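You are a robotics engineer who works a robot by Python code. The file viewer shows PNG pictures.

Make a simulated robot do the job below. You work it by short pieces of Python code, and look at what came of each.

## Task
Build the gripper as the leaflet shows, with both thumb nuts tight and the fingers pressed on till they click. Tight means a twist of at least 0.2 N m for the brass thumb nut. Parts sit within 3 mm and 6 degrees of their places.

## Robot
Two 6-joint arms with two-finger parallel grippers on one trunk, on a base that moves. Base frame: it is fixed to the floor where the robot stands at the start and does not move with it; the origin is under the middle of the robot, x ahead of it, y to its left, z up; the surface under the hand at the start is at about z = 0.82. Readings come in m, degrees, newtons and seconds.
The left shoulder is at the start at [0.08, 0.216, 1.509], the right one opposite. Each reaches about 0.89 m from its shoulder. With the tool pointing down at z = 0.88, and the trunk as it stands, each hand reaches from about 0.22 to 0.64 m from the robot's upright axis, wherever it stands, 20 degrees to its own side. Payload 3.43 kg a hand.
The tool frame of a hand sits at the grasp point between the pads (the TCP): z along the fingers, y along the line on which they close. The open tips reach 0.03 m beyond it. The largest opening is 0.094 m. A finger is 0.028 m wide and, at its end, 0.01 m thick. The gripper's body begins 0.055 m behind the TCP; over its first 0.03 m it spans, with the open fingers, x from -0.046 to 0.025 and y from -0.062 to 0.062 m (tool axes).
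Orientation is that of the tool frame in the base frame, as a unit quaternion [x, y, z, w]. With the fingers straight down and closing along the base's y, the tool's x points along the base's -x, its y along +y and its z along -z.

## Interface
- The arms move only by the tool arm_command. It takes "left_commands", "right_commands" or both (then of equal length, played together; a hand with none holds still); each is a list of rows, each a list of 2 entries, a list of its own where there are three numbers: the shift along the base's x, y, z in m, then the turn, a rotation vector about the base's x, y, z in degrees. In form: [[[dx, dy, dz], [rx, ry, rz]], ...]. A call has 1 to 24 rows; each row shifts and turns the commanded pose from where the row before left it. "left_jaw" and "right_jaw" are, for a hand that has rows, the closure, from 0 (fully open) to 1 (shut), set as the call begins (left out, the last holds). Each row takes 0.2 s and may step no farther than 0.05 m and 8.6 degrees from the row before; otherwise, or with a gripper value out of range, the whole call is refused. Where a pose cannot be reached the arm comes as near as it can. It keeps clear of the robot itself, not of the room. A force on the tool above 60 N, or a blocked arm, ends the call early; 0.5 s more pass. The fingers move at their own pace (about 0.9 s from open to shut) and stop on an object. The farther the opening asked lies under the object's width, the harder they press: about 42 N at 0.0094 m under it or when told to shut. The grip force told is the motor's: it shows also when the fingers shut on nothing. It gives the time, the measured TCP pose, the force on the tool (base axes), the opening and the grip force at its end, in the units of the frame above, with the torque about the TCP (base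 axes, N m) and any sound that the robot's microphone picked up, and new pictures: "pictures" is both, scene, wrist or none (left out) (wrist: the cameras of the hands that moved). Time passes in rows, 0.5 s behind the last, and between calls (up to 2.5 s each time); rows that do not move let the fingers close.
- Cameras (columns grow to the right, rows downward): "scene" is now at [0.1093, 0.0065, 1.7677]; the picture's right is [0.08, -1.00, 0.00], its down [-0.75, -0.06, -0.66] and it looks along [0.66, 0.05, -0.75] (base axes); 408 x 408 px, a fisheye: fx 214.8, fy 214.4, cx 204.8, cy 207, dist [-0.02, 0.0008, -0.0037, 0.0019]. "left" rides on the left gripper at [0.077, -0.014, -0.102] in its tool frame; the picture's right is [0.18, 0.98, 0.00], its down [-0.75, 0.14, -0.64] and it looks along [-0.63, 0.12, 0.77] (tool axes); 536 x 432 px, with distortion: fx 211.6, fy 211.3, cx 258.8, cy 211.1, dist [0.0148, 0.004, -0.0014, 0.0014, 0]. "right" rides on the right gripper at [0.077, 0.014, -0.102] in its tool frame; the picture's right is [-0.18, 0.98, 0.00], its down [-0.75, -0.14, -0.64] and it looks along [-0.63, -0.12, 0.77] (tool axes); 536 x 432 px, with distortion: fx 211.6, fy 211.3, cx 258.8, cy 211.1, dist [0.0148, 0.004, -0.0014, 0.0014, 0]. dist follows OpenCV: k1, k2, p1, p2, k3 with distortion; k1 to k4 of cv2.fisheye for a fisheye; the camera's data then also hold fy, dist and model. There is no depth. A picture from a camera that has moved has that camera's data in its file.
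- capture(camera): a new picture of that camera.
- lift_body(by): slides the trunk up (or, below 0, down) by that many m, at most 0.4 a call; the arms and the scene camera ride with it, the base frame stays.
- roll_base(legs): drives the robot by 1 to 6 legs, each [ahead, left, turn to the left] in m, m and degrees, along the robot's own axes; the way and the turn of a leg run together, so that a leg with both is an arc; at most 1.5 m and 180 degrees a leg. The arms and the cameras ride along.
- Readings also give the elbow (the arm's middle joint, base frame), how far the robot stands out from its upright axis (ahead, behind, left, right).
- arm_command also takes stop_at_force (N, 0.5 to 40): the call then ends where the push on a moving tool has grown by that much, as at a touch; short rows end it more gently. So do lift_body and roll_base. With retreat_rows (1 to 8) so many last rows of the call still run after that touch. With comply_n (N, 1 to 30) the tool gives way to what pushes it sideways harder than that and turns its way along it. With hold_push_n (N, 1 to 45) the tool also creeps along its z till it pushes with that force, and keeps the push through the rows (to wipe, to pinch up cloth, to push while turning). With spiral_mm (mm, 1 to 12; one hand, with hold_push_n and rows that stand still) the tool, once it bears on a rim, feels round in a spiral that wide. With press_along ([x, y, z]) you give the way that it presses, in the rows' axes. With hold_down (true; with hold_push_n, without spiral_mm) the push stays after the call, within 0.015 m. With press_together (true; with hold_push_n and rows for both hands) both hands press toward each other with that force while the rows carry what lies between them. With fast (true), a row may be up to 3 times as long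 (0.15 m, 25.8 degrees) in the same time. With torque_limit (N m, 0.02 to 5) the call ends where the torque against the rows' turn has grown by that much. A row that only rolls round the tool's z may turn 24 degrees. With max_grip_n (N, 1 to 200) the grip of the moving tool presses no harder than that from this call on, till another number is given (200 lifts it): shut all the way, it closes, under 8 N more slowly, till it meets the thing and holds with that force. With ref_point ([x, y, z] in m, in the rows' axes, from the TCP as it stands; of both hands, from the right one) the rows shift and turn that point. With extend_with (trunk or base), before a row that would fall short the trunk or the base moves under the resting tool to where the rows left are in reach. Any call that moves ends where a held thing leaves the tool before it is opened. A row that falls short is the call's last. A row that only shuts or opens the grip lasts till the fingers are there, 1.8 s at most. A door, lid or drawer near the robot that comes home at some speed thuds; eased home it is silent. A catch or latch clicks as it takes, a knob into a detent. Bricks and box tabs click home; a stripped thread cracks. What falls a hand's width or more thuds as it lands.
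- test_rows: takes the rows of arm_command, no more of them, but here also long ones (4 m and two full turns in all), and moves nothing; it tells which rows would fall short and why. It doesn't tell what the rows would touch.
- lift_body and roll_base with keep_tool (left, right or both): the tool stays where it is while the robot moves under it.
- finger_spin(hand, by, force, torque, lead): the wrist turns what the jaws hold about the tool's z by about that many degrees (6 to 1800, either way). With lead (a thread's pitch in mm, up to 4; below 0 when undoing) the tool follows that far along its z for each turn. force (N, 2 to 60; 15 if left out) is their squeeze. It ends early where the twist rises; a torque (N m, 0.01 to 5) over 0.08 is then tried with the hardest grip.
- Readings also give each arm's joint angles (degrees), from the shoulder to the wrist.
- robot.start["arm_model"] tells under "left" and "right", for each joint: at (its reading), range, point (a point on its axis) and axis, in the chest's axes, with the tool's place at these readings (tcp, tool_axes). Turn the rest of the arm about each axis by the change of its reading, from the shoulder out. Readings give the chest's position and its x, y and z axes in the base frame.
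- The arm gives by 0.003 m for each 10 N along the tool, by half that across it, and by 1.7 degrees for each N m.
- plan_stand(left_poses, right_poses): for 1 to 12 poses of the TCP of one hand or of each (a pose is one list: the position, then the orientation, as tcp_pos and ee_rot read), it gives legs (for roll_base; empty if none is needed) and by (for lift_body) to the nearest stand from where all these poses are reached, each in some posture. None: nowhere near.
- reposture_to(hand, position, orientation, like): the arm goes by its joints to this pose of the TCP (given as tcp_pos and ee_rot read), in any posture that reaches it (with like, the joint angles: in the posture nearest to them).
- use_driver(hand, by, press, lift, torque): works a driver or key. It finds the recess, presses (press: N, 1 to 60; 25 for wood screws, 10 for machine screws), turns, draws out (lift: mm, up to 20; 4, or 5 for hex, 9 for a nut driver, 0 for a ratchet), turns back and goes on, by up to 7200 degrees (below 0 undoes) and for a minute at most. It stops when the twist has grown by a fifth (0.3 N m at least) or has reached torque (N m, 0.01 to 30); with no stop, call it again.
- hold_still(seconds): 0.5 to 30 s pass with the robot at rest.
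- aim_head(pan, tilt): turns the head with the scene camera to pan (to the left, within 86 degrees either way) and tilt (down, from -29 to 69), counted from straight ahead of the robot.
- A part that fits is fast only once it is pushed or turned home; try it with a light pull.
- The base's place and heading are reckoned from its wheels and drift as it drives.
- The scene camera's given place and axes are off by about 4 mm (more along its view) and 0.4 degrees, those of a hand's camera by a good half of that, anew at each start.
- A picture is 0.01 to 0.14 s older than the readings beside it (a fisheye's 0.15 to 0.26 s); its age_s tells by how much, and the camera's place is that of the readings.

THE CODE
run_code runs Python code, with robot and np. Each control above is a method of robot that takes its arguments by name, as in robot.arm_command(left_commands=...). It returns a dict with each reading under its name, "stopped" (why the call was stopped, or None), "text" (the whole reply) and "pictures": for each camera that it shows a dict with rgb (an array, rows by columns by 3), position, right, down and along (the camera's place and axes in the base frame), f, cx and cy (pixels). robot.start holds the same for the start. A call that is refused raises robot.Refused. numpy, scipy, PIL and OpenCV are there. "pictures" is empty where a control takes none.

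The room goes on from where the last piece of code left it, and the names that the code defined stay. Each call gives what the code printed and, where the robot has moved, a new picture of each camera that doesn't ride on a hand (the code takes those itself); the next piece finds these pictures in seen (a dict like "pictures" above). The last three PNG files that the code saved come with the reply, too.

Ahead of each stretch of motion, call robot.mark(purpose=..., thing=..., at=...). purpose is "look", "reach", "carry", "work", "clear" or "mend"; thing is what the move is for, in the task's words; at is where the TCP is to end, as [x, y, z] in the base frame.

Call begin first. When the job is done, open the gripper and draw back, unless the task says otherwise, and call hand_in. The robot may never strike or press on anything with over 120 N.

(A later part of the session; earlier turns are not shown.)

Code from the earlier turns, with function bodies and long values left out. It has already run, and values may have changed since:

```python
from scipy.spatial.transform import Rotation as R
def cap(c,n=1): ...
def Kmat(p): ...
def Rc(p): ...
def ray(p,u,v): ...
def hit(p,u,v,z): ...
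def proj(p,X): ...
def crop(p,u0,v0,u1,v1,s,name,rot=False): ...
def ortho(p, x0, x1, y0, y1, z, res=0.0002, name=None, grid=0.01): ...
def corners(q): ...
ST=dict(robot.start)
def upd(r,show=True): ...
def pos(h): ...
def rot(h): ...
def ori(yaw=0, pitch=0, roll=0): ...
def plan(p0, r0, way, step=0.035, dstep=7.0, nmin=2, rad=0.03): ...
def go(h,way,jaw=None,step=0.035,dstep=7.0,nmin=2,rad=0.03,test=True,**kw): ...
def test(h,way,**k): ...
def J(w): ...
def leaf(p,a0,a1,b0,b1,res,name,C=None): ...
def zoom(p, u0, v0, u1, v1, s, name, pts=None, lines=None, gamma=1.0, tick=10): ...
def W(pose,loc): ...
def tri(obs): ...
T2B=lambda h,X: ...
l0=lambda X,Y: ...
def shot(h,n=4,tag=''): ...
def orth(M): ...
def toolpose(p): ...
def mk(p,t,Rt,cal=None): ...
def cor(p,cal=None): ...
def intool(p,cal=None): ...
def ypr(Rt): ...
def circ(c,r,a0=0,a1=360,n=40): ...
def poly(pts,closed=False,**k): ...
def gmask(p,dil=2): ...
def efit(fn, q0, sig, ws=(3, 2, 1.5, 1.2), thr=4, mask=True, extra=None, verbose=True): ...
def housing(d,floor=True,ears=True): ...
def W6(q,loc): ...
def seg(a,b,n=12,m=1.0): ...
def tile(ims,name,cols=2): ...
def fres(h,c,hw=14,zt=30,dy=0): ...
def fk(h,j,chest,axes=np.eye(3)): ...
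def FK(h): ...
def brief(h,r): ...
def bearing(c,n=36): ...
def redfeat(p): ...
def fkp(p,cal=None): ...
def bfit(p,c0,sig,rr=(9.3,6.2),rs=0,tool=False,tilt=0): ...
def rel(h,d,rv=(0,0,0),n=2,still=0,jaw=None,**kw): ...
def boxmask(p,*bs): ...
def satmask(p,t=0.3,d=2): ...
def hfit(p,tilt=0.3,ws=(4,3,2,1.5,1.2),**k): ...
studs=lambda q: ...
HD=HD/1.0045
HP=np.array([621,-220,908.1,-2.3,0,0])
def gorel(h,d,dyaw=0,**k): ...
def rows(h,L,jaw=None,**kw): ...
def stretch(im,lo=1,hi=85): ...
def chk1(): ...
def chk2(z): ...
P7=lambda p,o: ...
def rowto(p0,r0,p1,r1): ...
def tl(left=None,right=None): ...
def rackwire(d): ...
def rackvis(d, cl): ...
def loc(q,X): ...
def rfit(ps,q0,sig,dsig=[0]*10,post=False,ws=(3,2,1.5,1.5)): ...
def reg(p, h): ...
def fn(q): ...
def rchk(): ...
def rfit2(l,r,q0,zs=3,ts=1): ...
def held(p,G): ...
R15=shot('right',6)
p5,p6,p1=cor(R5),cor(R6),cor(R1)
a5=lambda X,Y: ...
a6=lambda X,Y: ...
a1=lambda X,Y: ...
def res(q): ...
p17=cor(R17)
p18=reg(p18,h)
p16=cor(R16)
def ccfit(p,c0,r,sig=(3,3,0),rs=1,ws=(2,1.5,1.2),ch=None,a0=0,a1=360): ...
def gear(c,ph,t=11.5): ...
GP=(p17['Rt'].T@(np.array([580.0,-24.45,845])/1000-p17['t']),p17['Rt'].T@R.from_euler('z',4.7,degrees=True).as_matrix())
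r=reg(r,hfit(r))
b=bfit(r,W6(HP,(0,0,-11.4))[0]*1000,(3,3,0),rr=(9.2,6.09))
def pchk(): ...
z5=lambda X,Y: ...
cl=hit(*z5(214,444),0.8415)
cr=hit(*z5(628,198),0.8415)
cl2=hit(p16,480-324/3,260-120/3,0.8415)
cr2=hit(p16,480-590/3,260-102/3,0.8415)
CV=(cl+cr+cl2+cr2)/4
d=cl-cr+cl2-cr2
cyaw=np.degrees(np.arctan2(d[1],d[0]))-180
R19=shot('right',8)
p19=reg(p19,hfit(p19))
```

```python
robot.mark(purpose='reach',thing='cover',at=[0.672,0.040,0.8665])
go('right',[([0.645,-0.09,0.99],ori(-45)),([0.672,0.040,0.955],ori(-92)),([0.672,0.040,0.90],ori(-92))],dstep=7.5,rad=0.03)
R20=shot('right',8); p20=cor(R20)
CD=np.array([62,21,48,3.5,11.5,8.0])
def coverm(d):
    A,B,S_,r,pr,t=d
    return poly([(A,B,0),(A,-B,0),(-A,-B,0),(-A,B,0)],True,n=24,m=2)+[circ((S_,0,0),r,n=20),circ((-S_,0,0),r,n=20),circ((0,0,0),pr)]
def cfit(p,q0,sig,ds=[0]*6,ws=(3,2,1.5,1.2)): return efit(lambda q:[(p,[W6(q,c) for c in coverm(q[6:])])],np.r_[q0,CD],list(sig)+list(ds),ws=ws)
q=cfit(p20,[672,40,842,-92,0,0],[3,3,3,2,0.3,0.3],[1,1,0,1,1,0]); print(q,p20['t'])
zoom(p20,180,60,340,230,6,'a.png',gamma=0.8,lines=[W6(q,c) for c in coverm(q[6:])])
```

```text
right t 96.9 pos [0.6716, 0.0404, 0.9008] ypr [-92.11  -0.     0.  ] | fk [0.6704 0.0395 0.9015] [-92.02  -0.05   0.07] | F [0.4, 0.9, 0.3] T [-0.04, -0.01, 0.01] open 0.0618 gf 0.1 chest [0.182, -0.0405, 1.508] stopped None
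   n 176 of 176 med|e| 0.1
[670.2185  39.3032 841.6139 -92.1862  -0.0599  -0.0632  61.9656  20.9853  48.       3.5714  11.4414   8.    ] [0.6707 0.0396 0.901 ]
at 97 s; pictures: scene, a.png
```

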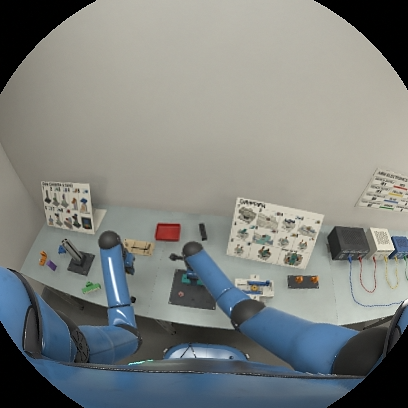

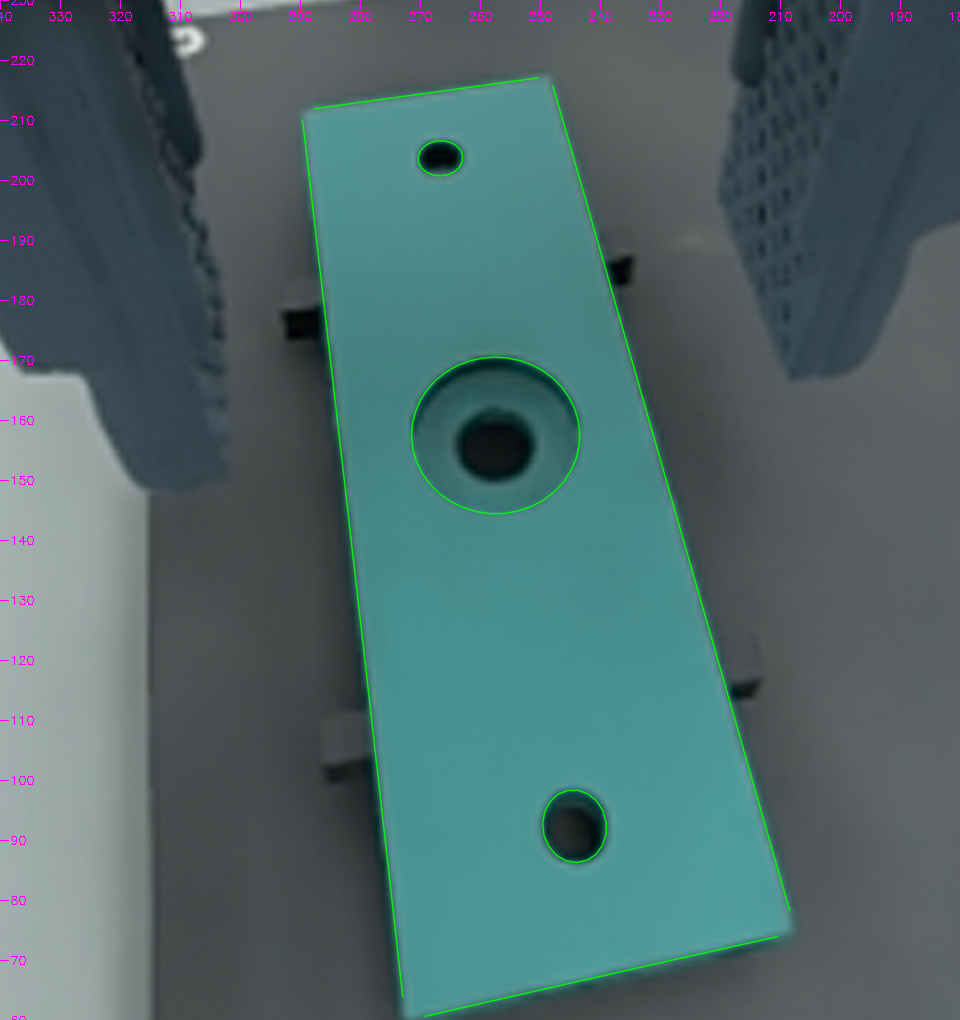

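```python
CD[3]=3.57; CD[4]=11.45
d=q[:3]+[0,0,24.5]-p20['t']*1000
gorel('right',d,dyaw=q[3]-ypr(p20['Rt'])[0],step=0.012)
rows('right',[[0,0,0]],jaw=1.0,max_grip_n=40)
assert 0.038<ST['right_opening']<0.044
robot.mark(purpose='carry',thing='cover',at=[0.620,-0.219,0.941])
pp=pos('right')
go('right',[(pp+[0,0,0.05],None),([0.645,-0.08,0.99],ori(-50)),([0.620,-0.219,0.99],ori(-2.3)),([0.620,-0.219,0.967],ori(-2.3))],dstep=7.5,rad=0.02)
def cchk(z=24.5):
    p=cor(shot('right',6)); p=reg(p,hfit(p,ears=False)); q=cfit(p,np.r_[p['t']*1000-[0,0,z],ypr(p['Rt'])[0],0,0],[3,3,3,2,1,1])
    print('cover',loc(HP,q[:3]/1000),q[3:6],'holes',loc(HP,W6(q,[(48,0,-8),(-48,0,-8)])),'tcp',loc(HP,p['t']))
    zoom(p,130,60,390,250,5,'a.png',gamma=0.8,lines=[W6(q,c) for c in coverm(q[6:])]+[W6(HP,c) for c in housing(HD)]); return p,q
p,q=cchk()
```

```text
right t 98.1 pos [0.6715, 0.039, 0.8664] ypr [-92.11  -0.08  -0.08] | fk [0.6694 0.0378 0.8657] [-92.02   0.01  -0.01] | F [0.5, -0.3, 1.1] T [0.0, 0.0, -0.07] open 0.0618 gf 0.1 chest [0.1819, -0.0405, 1.508] stopped None
right t 99.3 pos [0.6713, 0.0386, 0.8659] ypr [-92.43   0.08  -0.08] | fk [0.6695 0.0378 0.8649] [-92.42   0.07  -0.09] | F [0.5, -0.3, 0.2] T [0.02, -0.02, 0.02] open 0.0412 gf 41.8 chest [0.1819, -0.0405, 1.508] stopped None
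   > left_mean force: [0.19, 0.02, -0.37]
   > right_mean force: [0.03, -0.21, 0.18]
right t 102.9 pos [0.6193, -0.2173, 0.9678] ypr [-2.18 -0.23  0.11] | fk [ 0.6174 -0.2187  0.9664] [-2.3  -0.33  0.05] | F [-0.3, 0.2, -0.4] T [-0.03, -0.01, 0.03] open 0.0412 gf 41.9 chest [0.182, -0.0406, 1.508] stopped None
   n 109 of 280 med|e| 0.14
   n 136 of 176 med|e| 0.1
cover [-2.5156  0.8247 34.2654] [-2.1242  0.3886 -0.1998] holes [[ 45.4289   0.9439  25.9401]
 [-50.5685   0.6494  26.5911]] tcp [-1.6877  0.6352 58.0128]
at 103 s; pictures: scene, a.png
```

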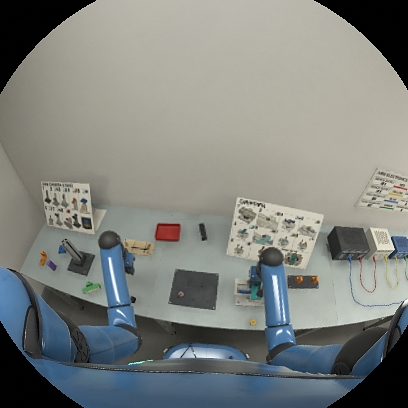

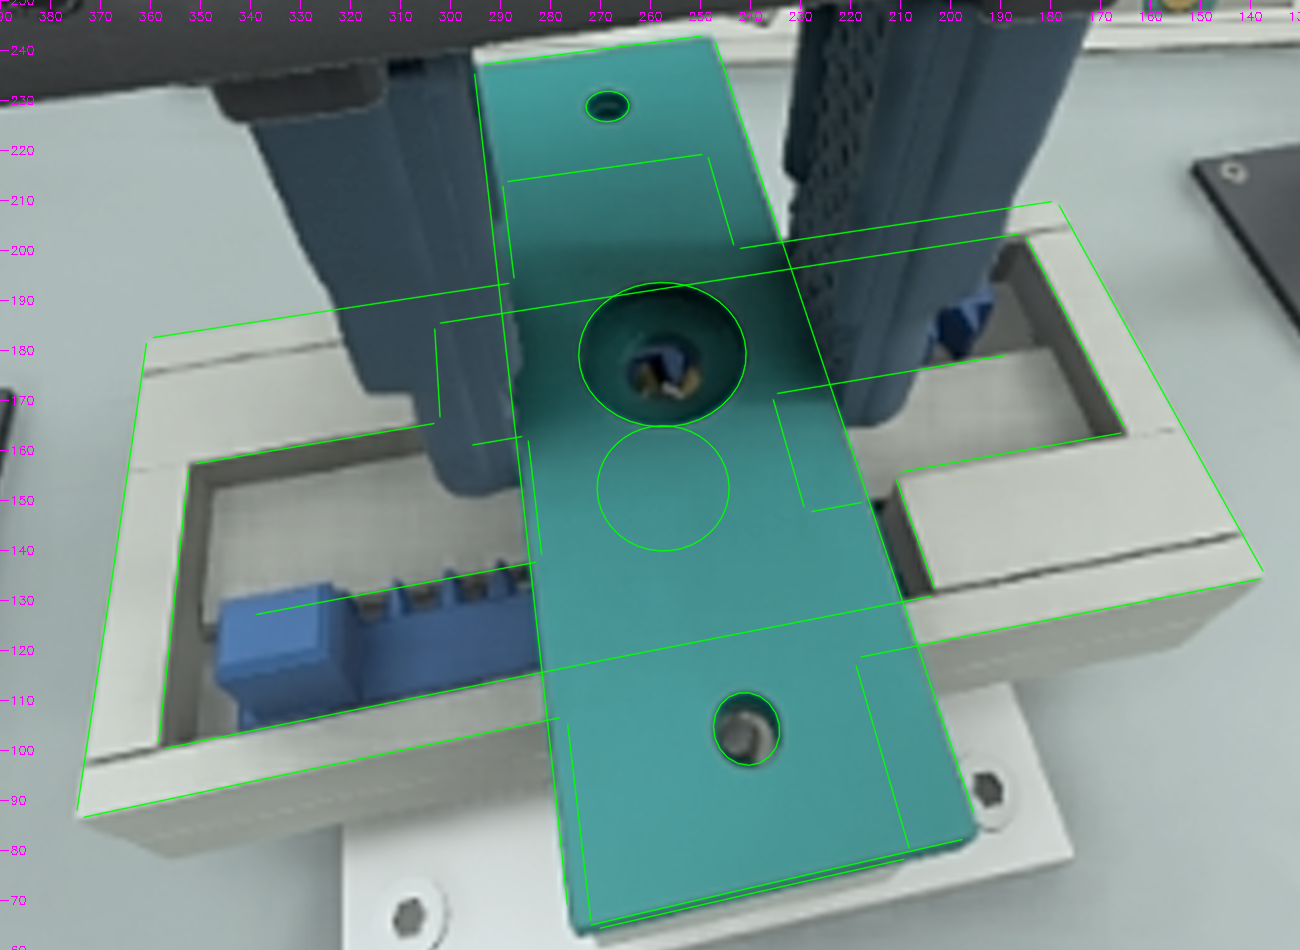

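```python
rows('right',[[0.83,-0.3,-1.4,-0.06]]*3)
p,q=cchk(23.8)
```

```text
right t 103.9 pos [0.6224, -0.2191, 0.9615] ypr [-2.29 -0.12  0.11] | fk [ 0.6196 -0.2194  0.9617] [-2.28 -0.33  0.15] | F [0.5, 0.3, -0.3] T [0.0, -0.01, -0.04] open 0.0412 gf 41.9 chest [0.1818, -0.0407, 1.508] stopped None
   n 105 of 280 med|e| 0.13
   n 150 of 176 med|e| 0.19
cover [-0.9277 -0.2008 31.2066] [-2.232   0.8885  0.3338] holes [[ 46.9424  -0.0974  22.4634]
 [-49.046   -0.2113  23.952 ]] tcp [ 0.8816 -0.6175 53.529 ]
at 104 s; pictures: scene, a.png
```

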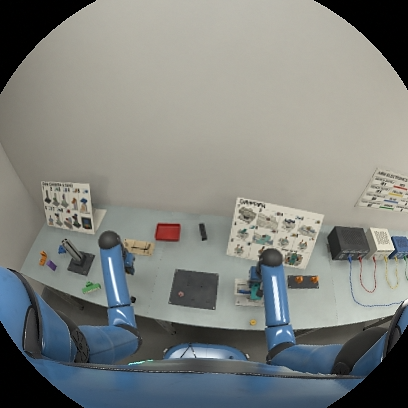

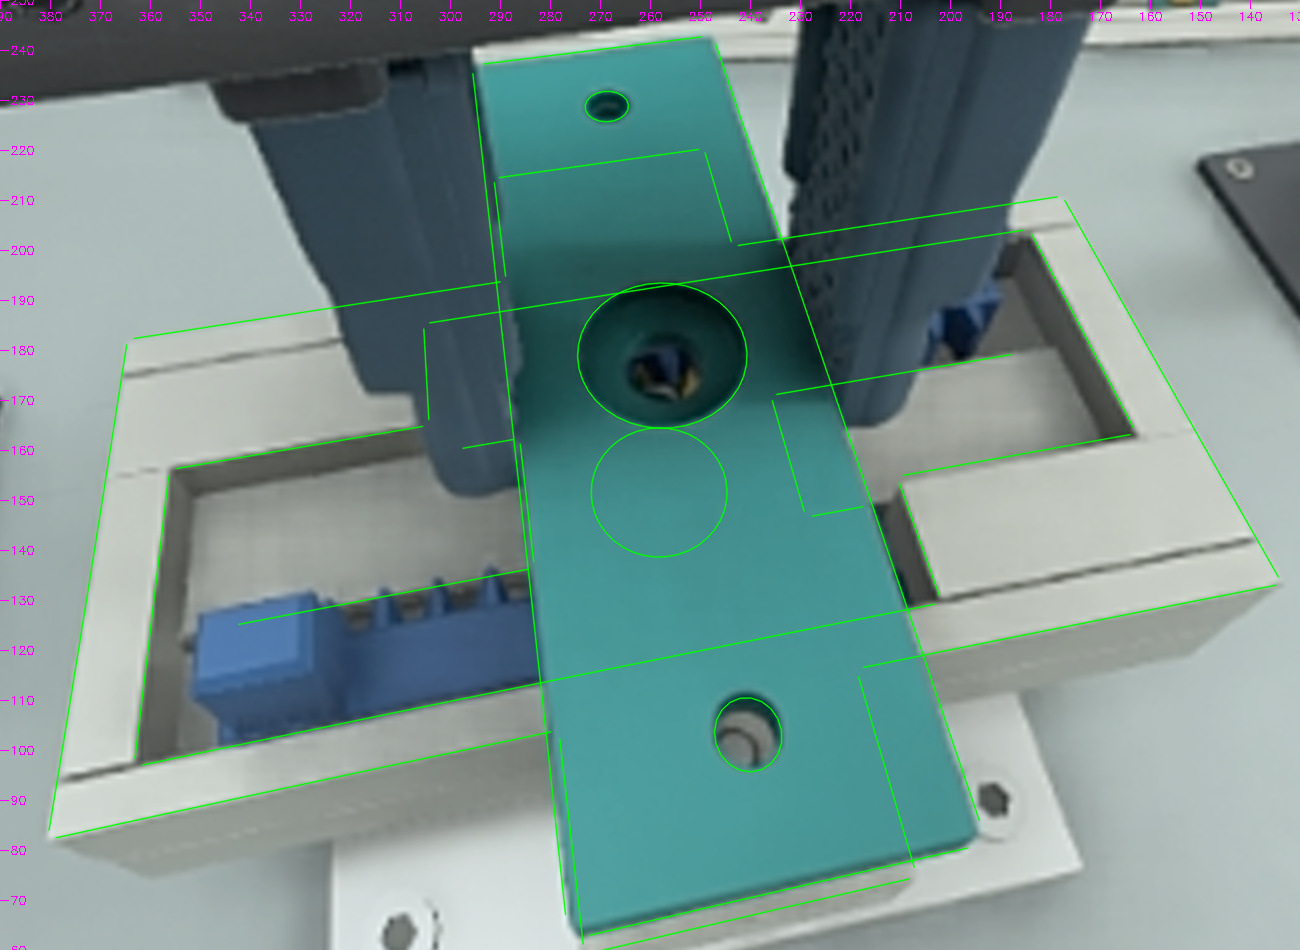

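```python
pp=dict(p); pp['feat']=p['rgb'][...,1:2]
best=None
for dx in (-0.5,-1.0):
    q=cfit(pp,np.r_[p['t']*1000+[dx,0.1,-23.8],ypr(p['Rt'])[0]+0.1,0.2,0],[3,3,3,2,1,1],ws=(2,1.5,1.2,1.2))
    print('cover',loc(HP,q[:3]/1000),q[3:6],'holes',loc(HP,W6(q,[(48,0,-8),(-48,0,-8)])))
tile([zoom(p,215,85,265,125,14,None,lines=[W6(q,c) for c in coverm(q[6:])]+[W6(q,circ((-48,0,-8),3.57)),W6(HP,circ((-48,0,20),2.3))]),zoom(p,215,85,265,125,14,None),zoom(p,185,50,285,130,7,None,lines=[W6(q,c) for c in coverm(q[6:])]),zoom(p19,225,80,260,110,20,None,lines=[W6(HP,circ((-48,0,20),2.3)),W6(HP,circ((-48,0,0),2.9))])],'a.png')
```

```text
n 147 of 176 med|e| 0.1
cover [ 0.0685 -0.4249 29.7097] [-2.229   0.3339 -0.1474] holes [[ 48.0211  -0.3861  21.4301]
 [-47.9772  -0.5051  21.9896]]
   n 147 of 176 med|e| 0.19
cover [-0.9906 -0.1719 31.443 ] [-2.2319  1.0448  0.2607] holes [[ 46.8555  -0.0786  22.5691]
 [-49.1285  -0.1927  24.3196]]
at 104 s; pictures: a.png
```

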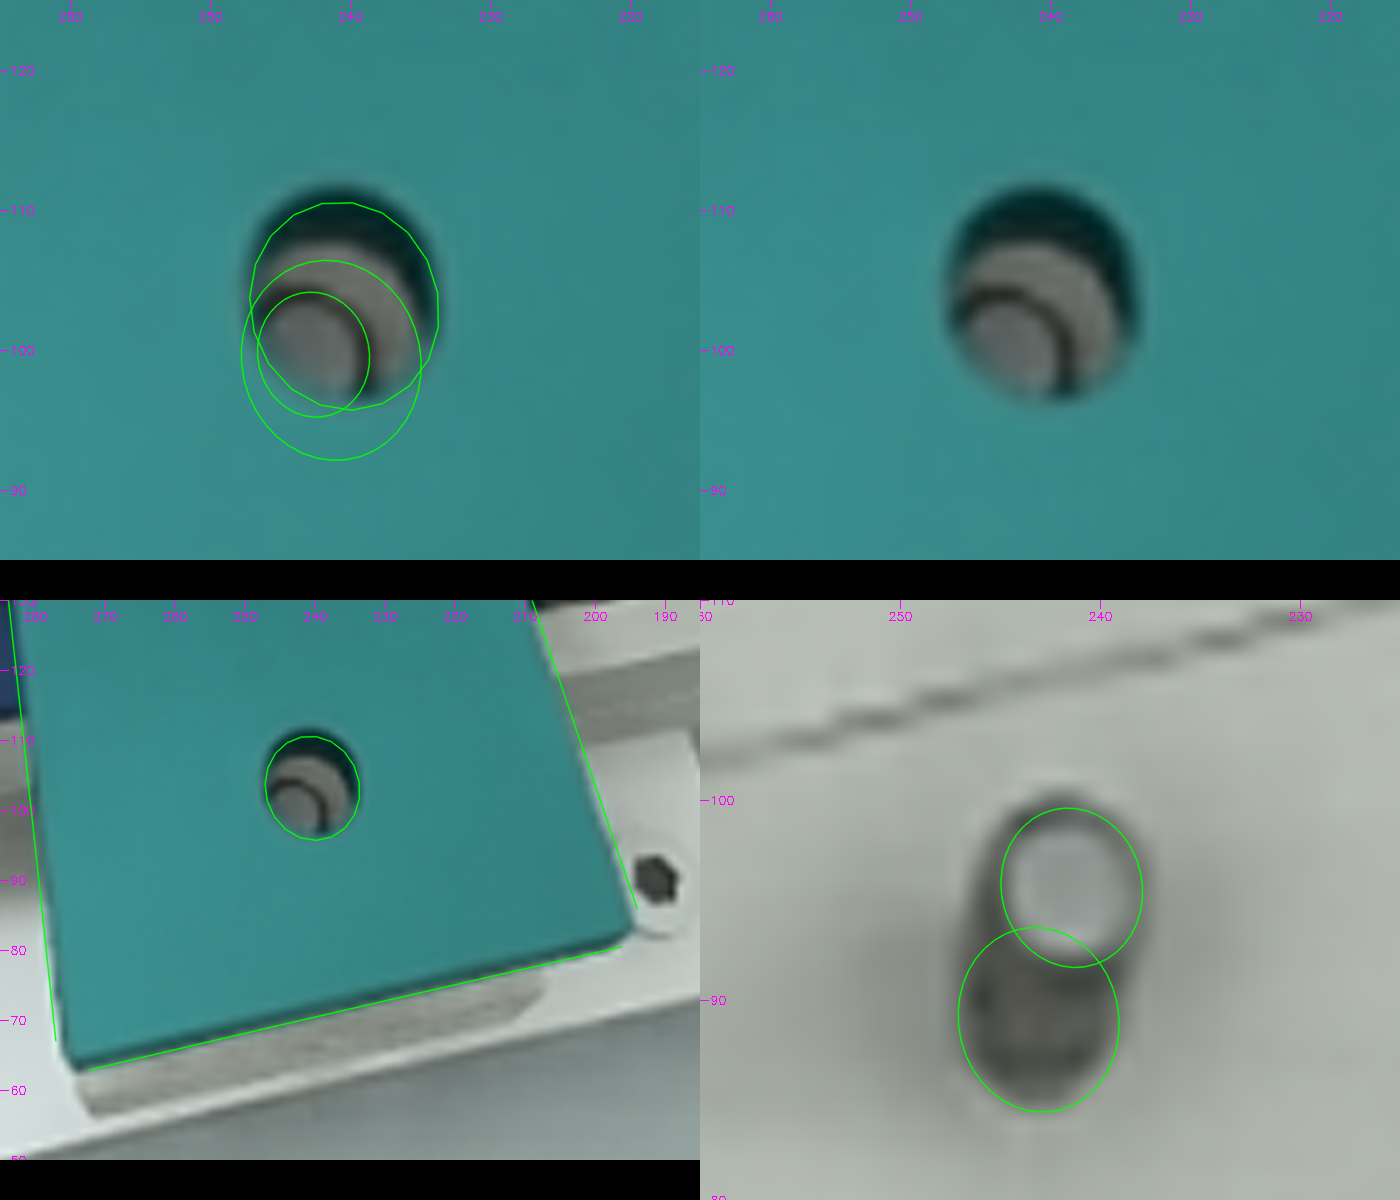

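```python
rows('right',[[0,0.22,-0.6]]*2+[[0,0,-0.9]]*4+[[0,0,-1.5]]*9+[[0,0,-0.8]]*8,stop_at_force=5)
p=cor(shot('right',6)); p=reg(p,hfit(p,ears=False)); print('cover',loc(HP,p['t'])+[-0.83,0.19,-23.8])
zoom(p,130,60,390,250,5,'a.png',gamma=0.8)
```

```text
right t 109.2 pos [0.6223, -0.2179, 0.9396] ypr [-2.29 -0.12  0.11] | fk [ 0.6202 -0.2184  0.9399] [-2.31 -0.11  0.08] | F [0.5, 0.2, 1.3] T [-0.06, -0.09, 0.01] open 0.0412 gf 42.1 chest [0.1817, -0.0406, 1.508] stopped stopped in row 23 (right hand): the force on the tool changed by as much as was asked; the commanded pose now lies on the row's line, as far along as the tool got
   > stopped in row 23 (right hand): the force on the tool changed by as much as was asked; the commanded pose now lies on the row's line, as far along as the tool got
   n 106 of 280 med|e| 0.13
cover [0.2949 0.6298 7.498 ]
at 109 s; pictures: scene, a.png
```

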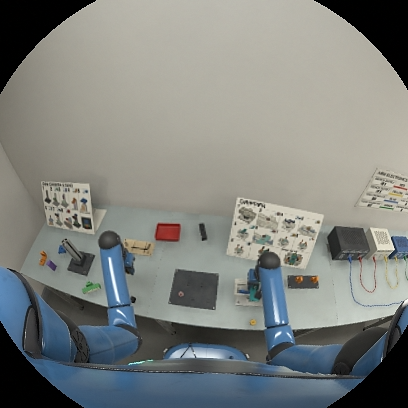

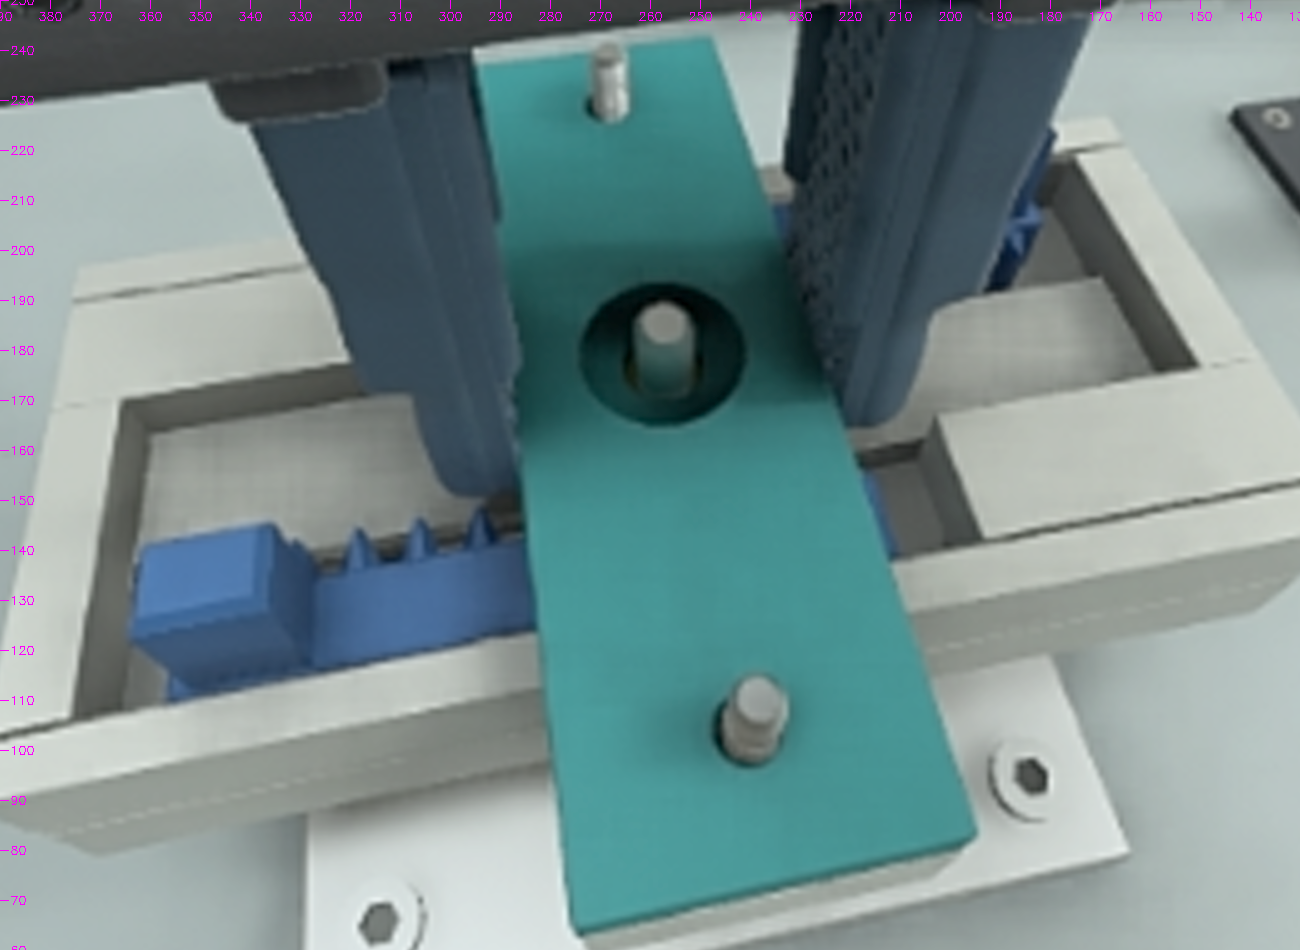

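```python
def shaft(p,z=14.3):
    c=ccfit(p,W6(HP,(0.1,0.1,z))[0]*1000,3.0,ch=0); return loc(HP,c[:3]/1000),c[3]
print(shaft(p),loc(HP,hit(p,257.4,185.6,(HP[2]+14.3)/1000)),loc(HP,tri([(p,257.4,185.6),(p19,360-614/6,220-368/6)])[0]))
rows('right',[[-0.1,-0.28,0.2]]*2)
p=cor(shot('right',6)); p=reg(p,hfit(p,ears=False)); print('cover',loc(HP,p['t'])+[-0.83,0.19,-23.8],shaft(p))
zoom(p,200,85,320,245,7,'a.png',gamma=0.7)
```

```text
(array([ 0.4837,  0.3762, 14.3   ]), np.float64(3.0718373678832283)) [ 0.5942  0.4817 14.3   ] [-0.9274  0.6633 16.7   ]
right t 109.6 pos [0.6231, -0.2199, 0.9402] ypr [-2.29 -0.12  0.11] | fk [ 0.6199 -0.2192  0.9403] [-2.3  -0.24  0.17] | F [0.3, 0.6, -1.5] T [0.02, -0.03, 0.0] open 0.0412 gf 42.4 chest [0.1818, -0.0406, 1.5079] stopped None
   n 107 of 280 med|e| 0.1
cover [-0.6216 -0.5226  7.905 ] (array([ 0.4681,  0.4054, 14.3   ]), np.float64(2.996347306336518))
at 110 s; pictures: scene, a.png
```

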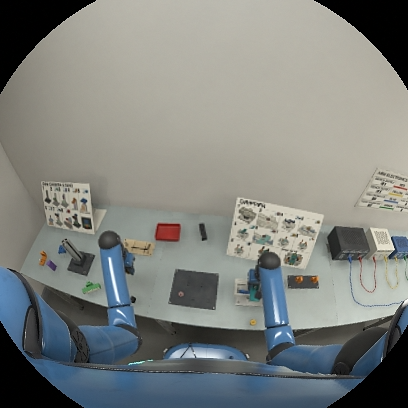

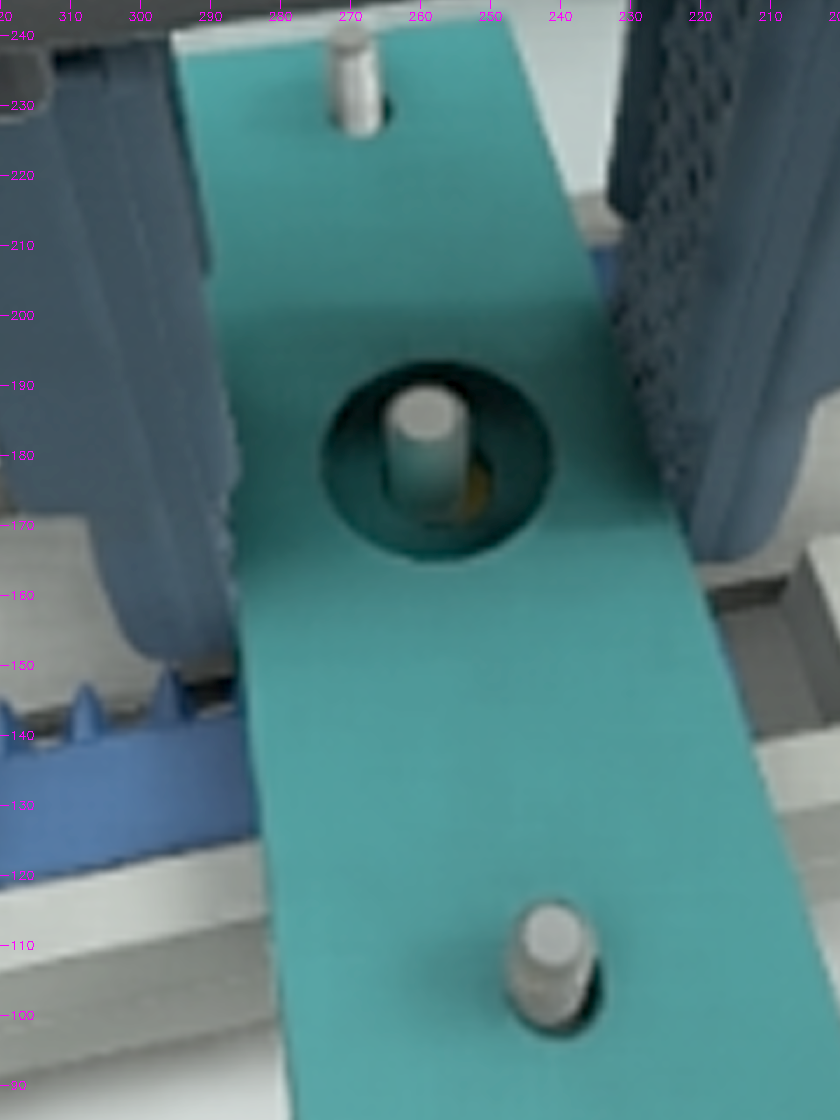

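```python
rows('right',[[0.35,0.33,0]]*2)
p=cor(shot('right',6)); p=reg(p,hfit(p,ears=False)); print('cover',loc(HP,p['t'])+[-0.83,0.19,-23.8],shaft(p))
zoom(p,200,85,320,245,7,'a.png',gamma=0.7)
```

```text
right t 110.5 pos [0.6232, -0.2192, 0.9413] ypr [-2.29 -0.12  0.11] | fk [ 0.6206 -0.219   0.9405] [-2.31 -0.22  0.06] | F [0.3, -0.6, -0.2] T [0.05, 0.0, 0.02] open 0.0412 gf 41.4 chest [0.1819, -0.0406, 1.508] stopped None
   n 106 of 280 med|e| 0.11
cover [0.672  0.5078 8.3161] (array([ 0.4265,  0.4352, 14.3   ]), np.float64(2.988952074889296))
at 110 s; pictures: scene, a.png
```

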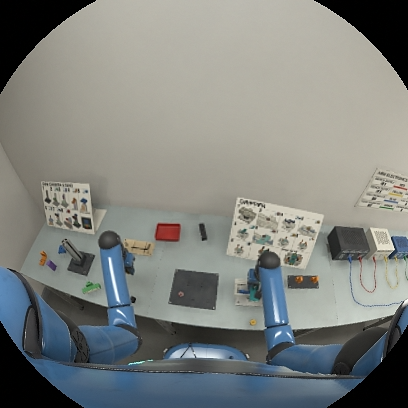

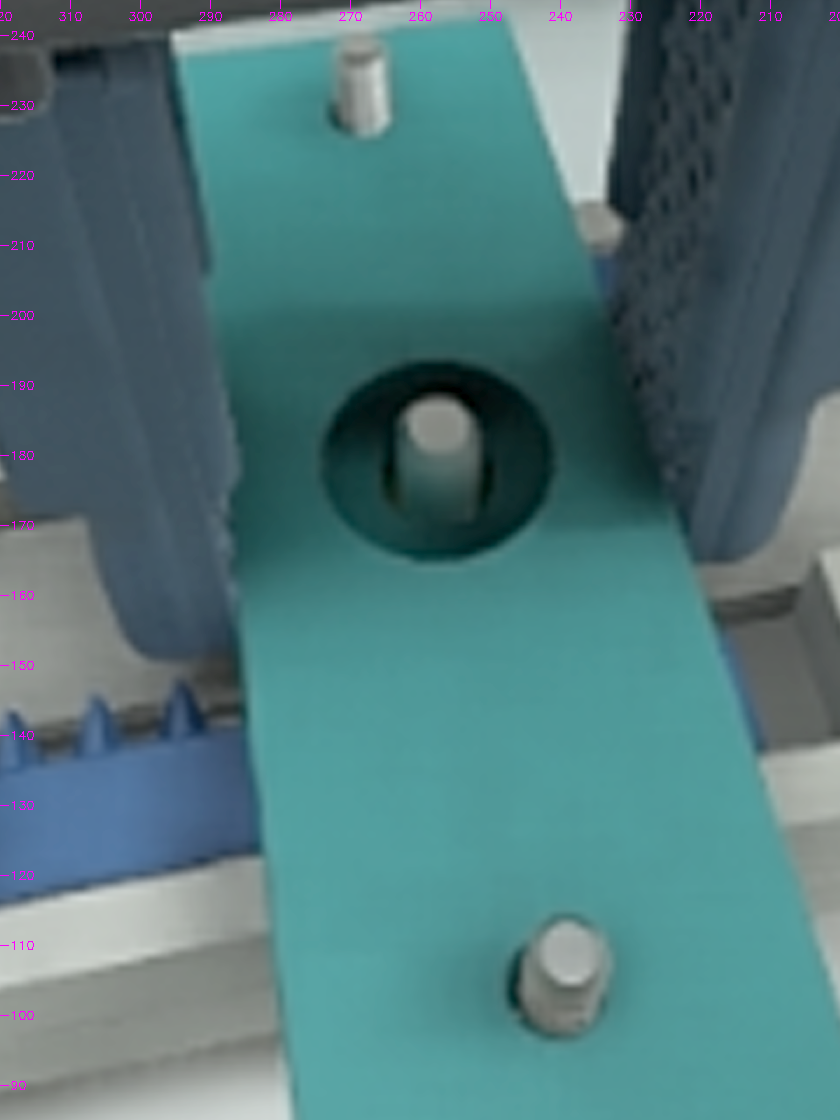

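```python
robot.mark(purpose='clear',thing='cover',at=[0.622,-0.219,0.985])
rows('right',[[0,0,0]],jaw=J(0.052))
gorel('right',[0,0,42],step=0.02)
R21=shot('right',6); p21=cor(R21); p21=reg(p21,hfit(p21,ears=False))
pp=dict(p21); pp['feat']=p21['rgb'][...,1:2]
QC=cfit(pp,np.r_[W6(HP,(0.5,0.5,7.7))[0]*1000,-2.3,0,0],[3,3,3,2,0.5,0.5],ws=(1.5,1.2,1.2)); print('cover',loc(HP,QC[:3]/1000),QC[3:6],shaft(p21))
robot.mark(purpose='reach',thing='bearing',at=[0.597,0.099,0.859])
go('right',[([0.605,-0.03,0.98],ori(-30)),([0.597,0.099,0.93],ori(-46)),([0.597,0.099,0.88],ori(-46))],jaw=J(0.036),rad=0.03)
R22=shot('right',6); p=cor(R22)
c=hit(p,257.5,161,0.832)*1000
a=p['rgb'].astype(float); m=(a[...,0]>a[...,1]*1.4)&(a[...,0]>50); m[:120]=0; m[200:]=0; m[:,:230]=0; m[:,285:]=0; V,U=np.nonzero(m); c=hit(p,U.mean(),V.mean(),0.832)*1000
b=bfit(p,c,(3,3,0),rr=(9.2,6.09),rs=1); print(b,bfit(p,c,(3,3,3),rr=(9.2,6.09)),p['t'])
zoom(p,200,100,320,210,8,'a.png',gamma=0.6,lines=[circ(b[:3],11)/1000]); ortho(p,0.565,0.625,0.07,0.13,0.835,0.0001,'b.png',0.01)
```

```text
right t 111.0 pos [0.6233, -0.2192, 0.941] ypr [-2.29 -0.35  0.11] | fk [ 0.6212 -0.2185  0.9406] [-2.3  -0.23  0.16] | F [1.2, 0.1, 0.0] T [0.01, 0.01, -0.02] open 0.052 gf 0.1 chest [0.1818, -0.0406, 1.508] stopped None
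   > left_mean force: [-0.01, 0.06, -0.32]
   > right_mean force: [-0.05, -0.44, -0.49]
right t 112.1 pos [0.6219, -0.2186, 0.9818] ypr [-2.29 -0.23  0.11] | fk [ 0.6199 -0.2187  0.9819] [-2.37 -0.23  0.16] | F [-0.2, -0.1, 0.1] T [0.03, 0.02, -0.01] open 0.052 gf 0.1 chest [0.1818, -0.0406, 1.508] stopped None
   n 123 of 280 med|e| 0.11
   n 154 of 176 med|e| 0.19
cover [-0.1679  0.5761  8.9045] [-2.2136  0.3773  0.1429] (array([ 0.287 ,  0.3911, 14.3   ]), np.float64(2.939318861053476))
right t 115.0 pos [0.5986, 0.0998, 0.8797] ypr [-45.9    0.11   0.04] | fk [0.5962 0.0988 0.8808] [-45.97   0.18   0.3 ] | F [-0.1, 1.3, 0.7] T [-0.01, 0.0, 0.0] open 0.036 gf 0.1 chest [0.1818, -0.0407, 1.508] stopped None
   n 80 of 80 med|e| 0.02
   n 80 of 80 med|e| 0.05
[596.4471  98.6497 832.       9.0621   6.0285   0.       0.    ] [596.9816  97.8111 830.0961   9.2      6.09     0.       0.    ] [0.5969 0.0988 0.8796]
at 115 s; pictures: scene, a.png, b.png
```

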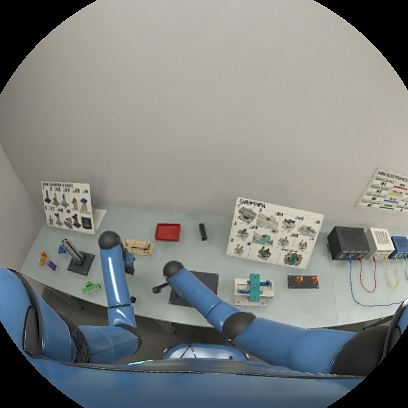

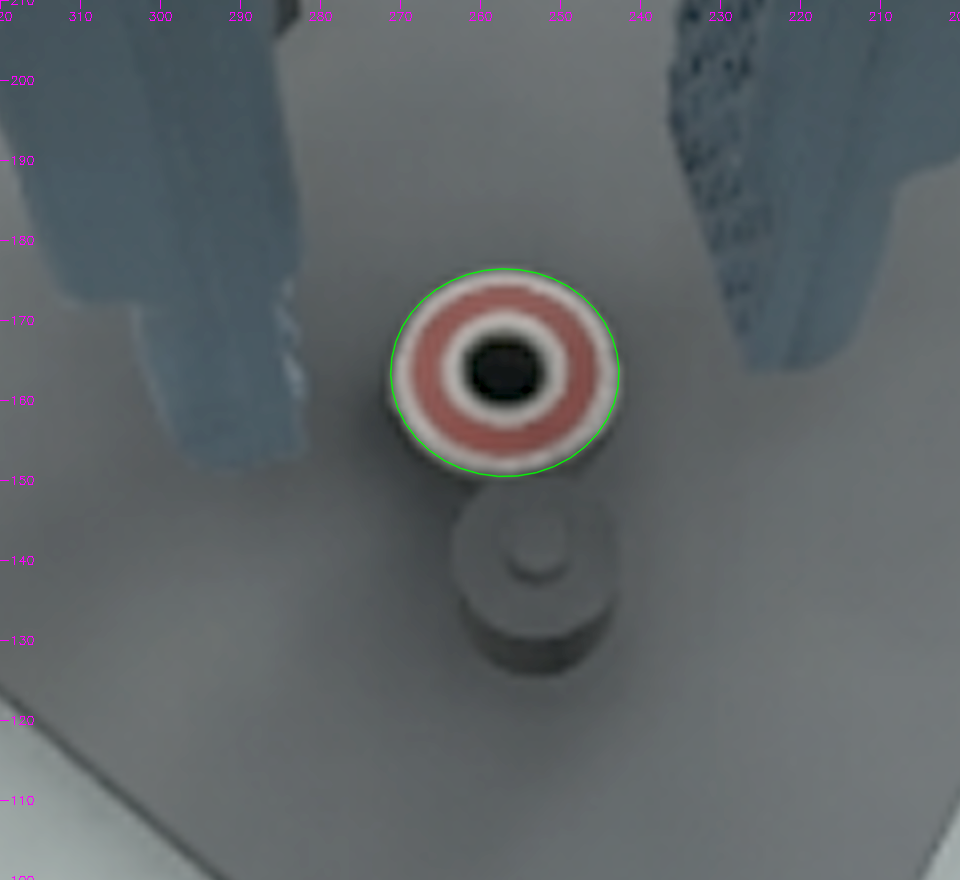

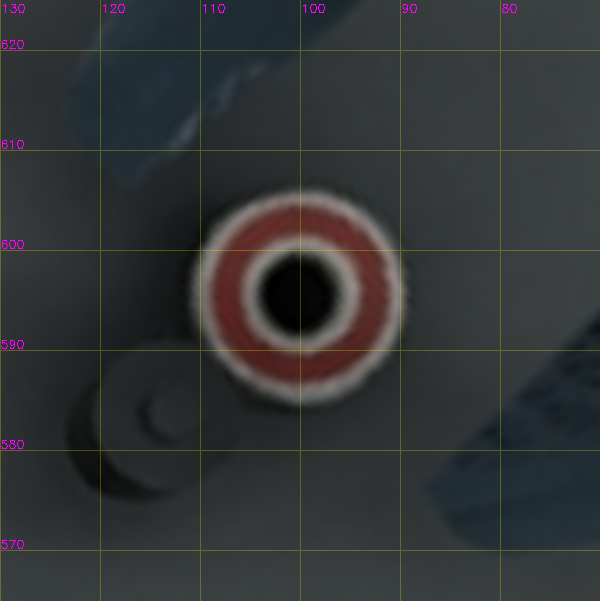

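```python
d=np.array([596.7,98.2,858.2])-p['t']*1000
gorel('right',d,step=0.010)
rows('right',[[0,0,0]],jaw=1.0,max_grip_n=30)
R23=shot('right',6); p23=cor(R23)
assert 0.018<ST['right_opening']<0.024
def bheld(p,z=27,zs=3):
    a=p['rgb'].astype(float)
    b=bfit(boxmask(p,(266,168,290,200)),hit(p,257.3,177,p['t'][2]-z/1000)*1000,(3,3,zs),rr=(9.2,6.09),tilt=3)
    b=bfit(boxmask(p,(266,168,290,200)),b[:3],(3,3,zs),rr=(9.2,6.09),tilt=3)
    print('in tool',p['Rt'].T@(b[:3]-p['t']*1000),b[5:]); return b
b=bheld(p23); print(b,p23['t'])
robot.mark(purpose='carry',thing='bearing',at=[0.622,-0.219,0.947])
pp=pos('right')
go('right',[(pp+[0,0,0.05],None),([0.61,-0.06,0.985],ori(-20)),([0.622,-0.219,0.985],ori(-2.3)),([0.622,-0.219,0.964],ori(-2.3))],rad=0.02)
p=cor(shot('right',6)); p=reg(p,hfit(p,ears=False)); b=bheld(p); print('bearing',loc(HP,b[:3]/1000),'tcp',loc(HP,p['t']))
zoom(p,200,100,320,210,8,'a.png',gamma=0.7,lines=[circ(b[:3],9.2)/1000])
```

```text
right t 116.1 pos [0.597, 0.0993, 0.8605] ypr [-45.9    0.17   0.19] | fk [0.5955 0.0983 0.8596] [-45.95   0.18   0.2 ] | F [0.2, -0.2, 0.2] T [0.01, 0.05, 0.02] open 0.036 gf 0.0 chest [0.1818, -0.0405, 1.508] stopped None
right t 117.7 pos [0.5978, 0.0972, 0.8589] ypr [-45.9    0.11   0.04] | fk [0.5951 0.0978 0.8592] [-45.85   0.19   0.2 ] | F [-1.2, -0.4, 0.8] T [0.01, 0.01, -0.01] open 0.0208 gf 24.8 chest [0.1817, -0.0406, 1.508] stopped None
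   > left_mean force: [-0.21, 0.15, -0.31]
   > right_mean force: [-0.14, -0.03, 0.58]
   n 62 of 80 med|e| 0.01
   n 62 of 80 med|e| 0.01
in tool [-0.145   0.0018 27.7897] [1.0694 0.6699]
[597.499   96.8831 831.5585   9.2      6.09     1.0694   0.6699] [0.5972 0.097  0.8593]
right t 120.7 pos [0.6218, -0.2176, 0.9641] ypr [-2.52 -0.23 -0.12] | fk [ 0.6191 -0.2181  0.9638] [-2.52 -0.21 -0.04] | F [-0.1, -0.1, 0.5] T [-0.03, -0.02, 0.0] open 0.0208 gf 25.7 chest [0.182, -0.0404, 1.508] stopped None
   n 135 of 280 med|e| 0.11
   n 62 of 80 med|e| 0.09
   n 62 of 80 med|e| 0.05
in tool [-0.3087 -0.0347 27.9507] [ 0.5011 -0.3094]
bearing [ 0.3177  0.808  27.6467] tcp [ 0.0527  0.7762 55.5979]
at 121 s; pictures: scene, a.png
```

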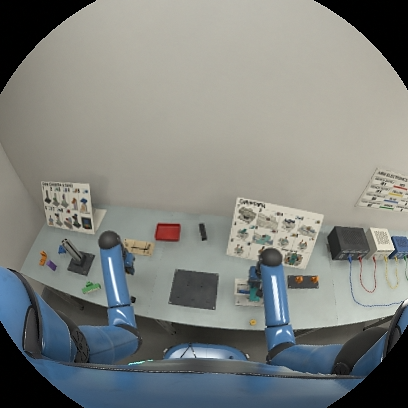

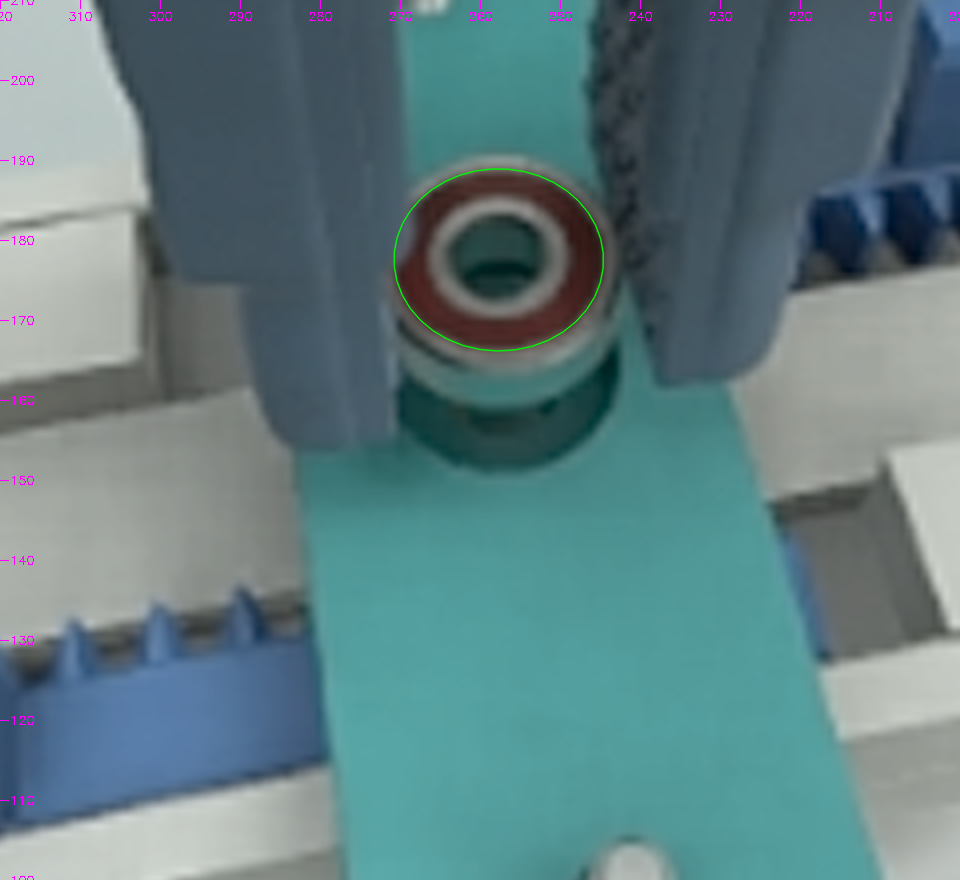

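```python
robot.mark(purpose='work',thing='bearing',at=[0.622,-0.218,0.947])
rows('right',[[0,-0.1,-1.4]]*3+[[0,0,-0.8]]*20,stop_at_force=5)
def bchk():
    p=cor(shot('right',6)); p=reg(p,hfit(p,ears=False)); b=bheld(p); print('bearing',loc(HP,b[:3]/1000),'tcp',loc(HP,p['t']))
    zoom(p,200,100,320,210,8,'a.png',gamma=0.7); return p
p=bchk()
```

```text
right t 125.8 pos [0.6215, -0.2182, 0.9478] ypr [-2.63 -0.23  0.11] | fk [ 0.62   -0.2181  0.9477] [-2.62 -0.1  -0.02] | F [-0.3, -0.6, -0.2] T [0.02, 0.0, -0.02] open 0.0208 gf 24.9 chest [0.1817, -0.0407, 1.508] stopped stopped in row 23 (right hand): the force on the tool changed by as much as was asked; the commanded pose now lies on the row's line, as far along as the tool got
   > stopped in row 23 (right hand): the force on the tool changed by as much as was asked; the commanded pose now lies on the row's line, as far along as the tool got
   n 136 of 280 med|e| 0.13
   n 62 of 80 med|e| 0.1
   n 62 of 80 med|e| 0.09
in tool [-0.0419  0.0423 27.5208] [ 1.1889 -0.1241]
bearing [ 0.4464  0.6061 11.306 ] tcp [ 0.445   0.4703 38.8266]
at 126 s; pictures: scene, a.png
```

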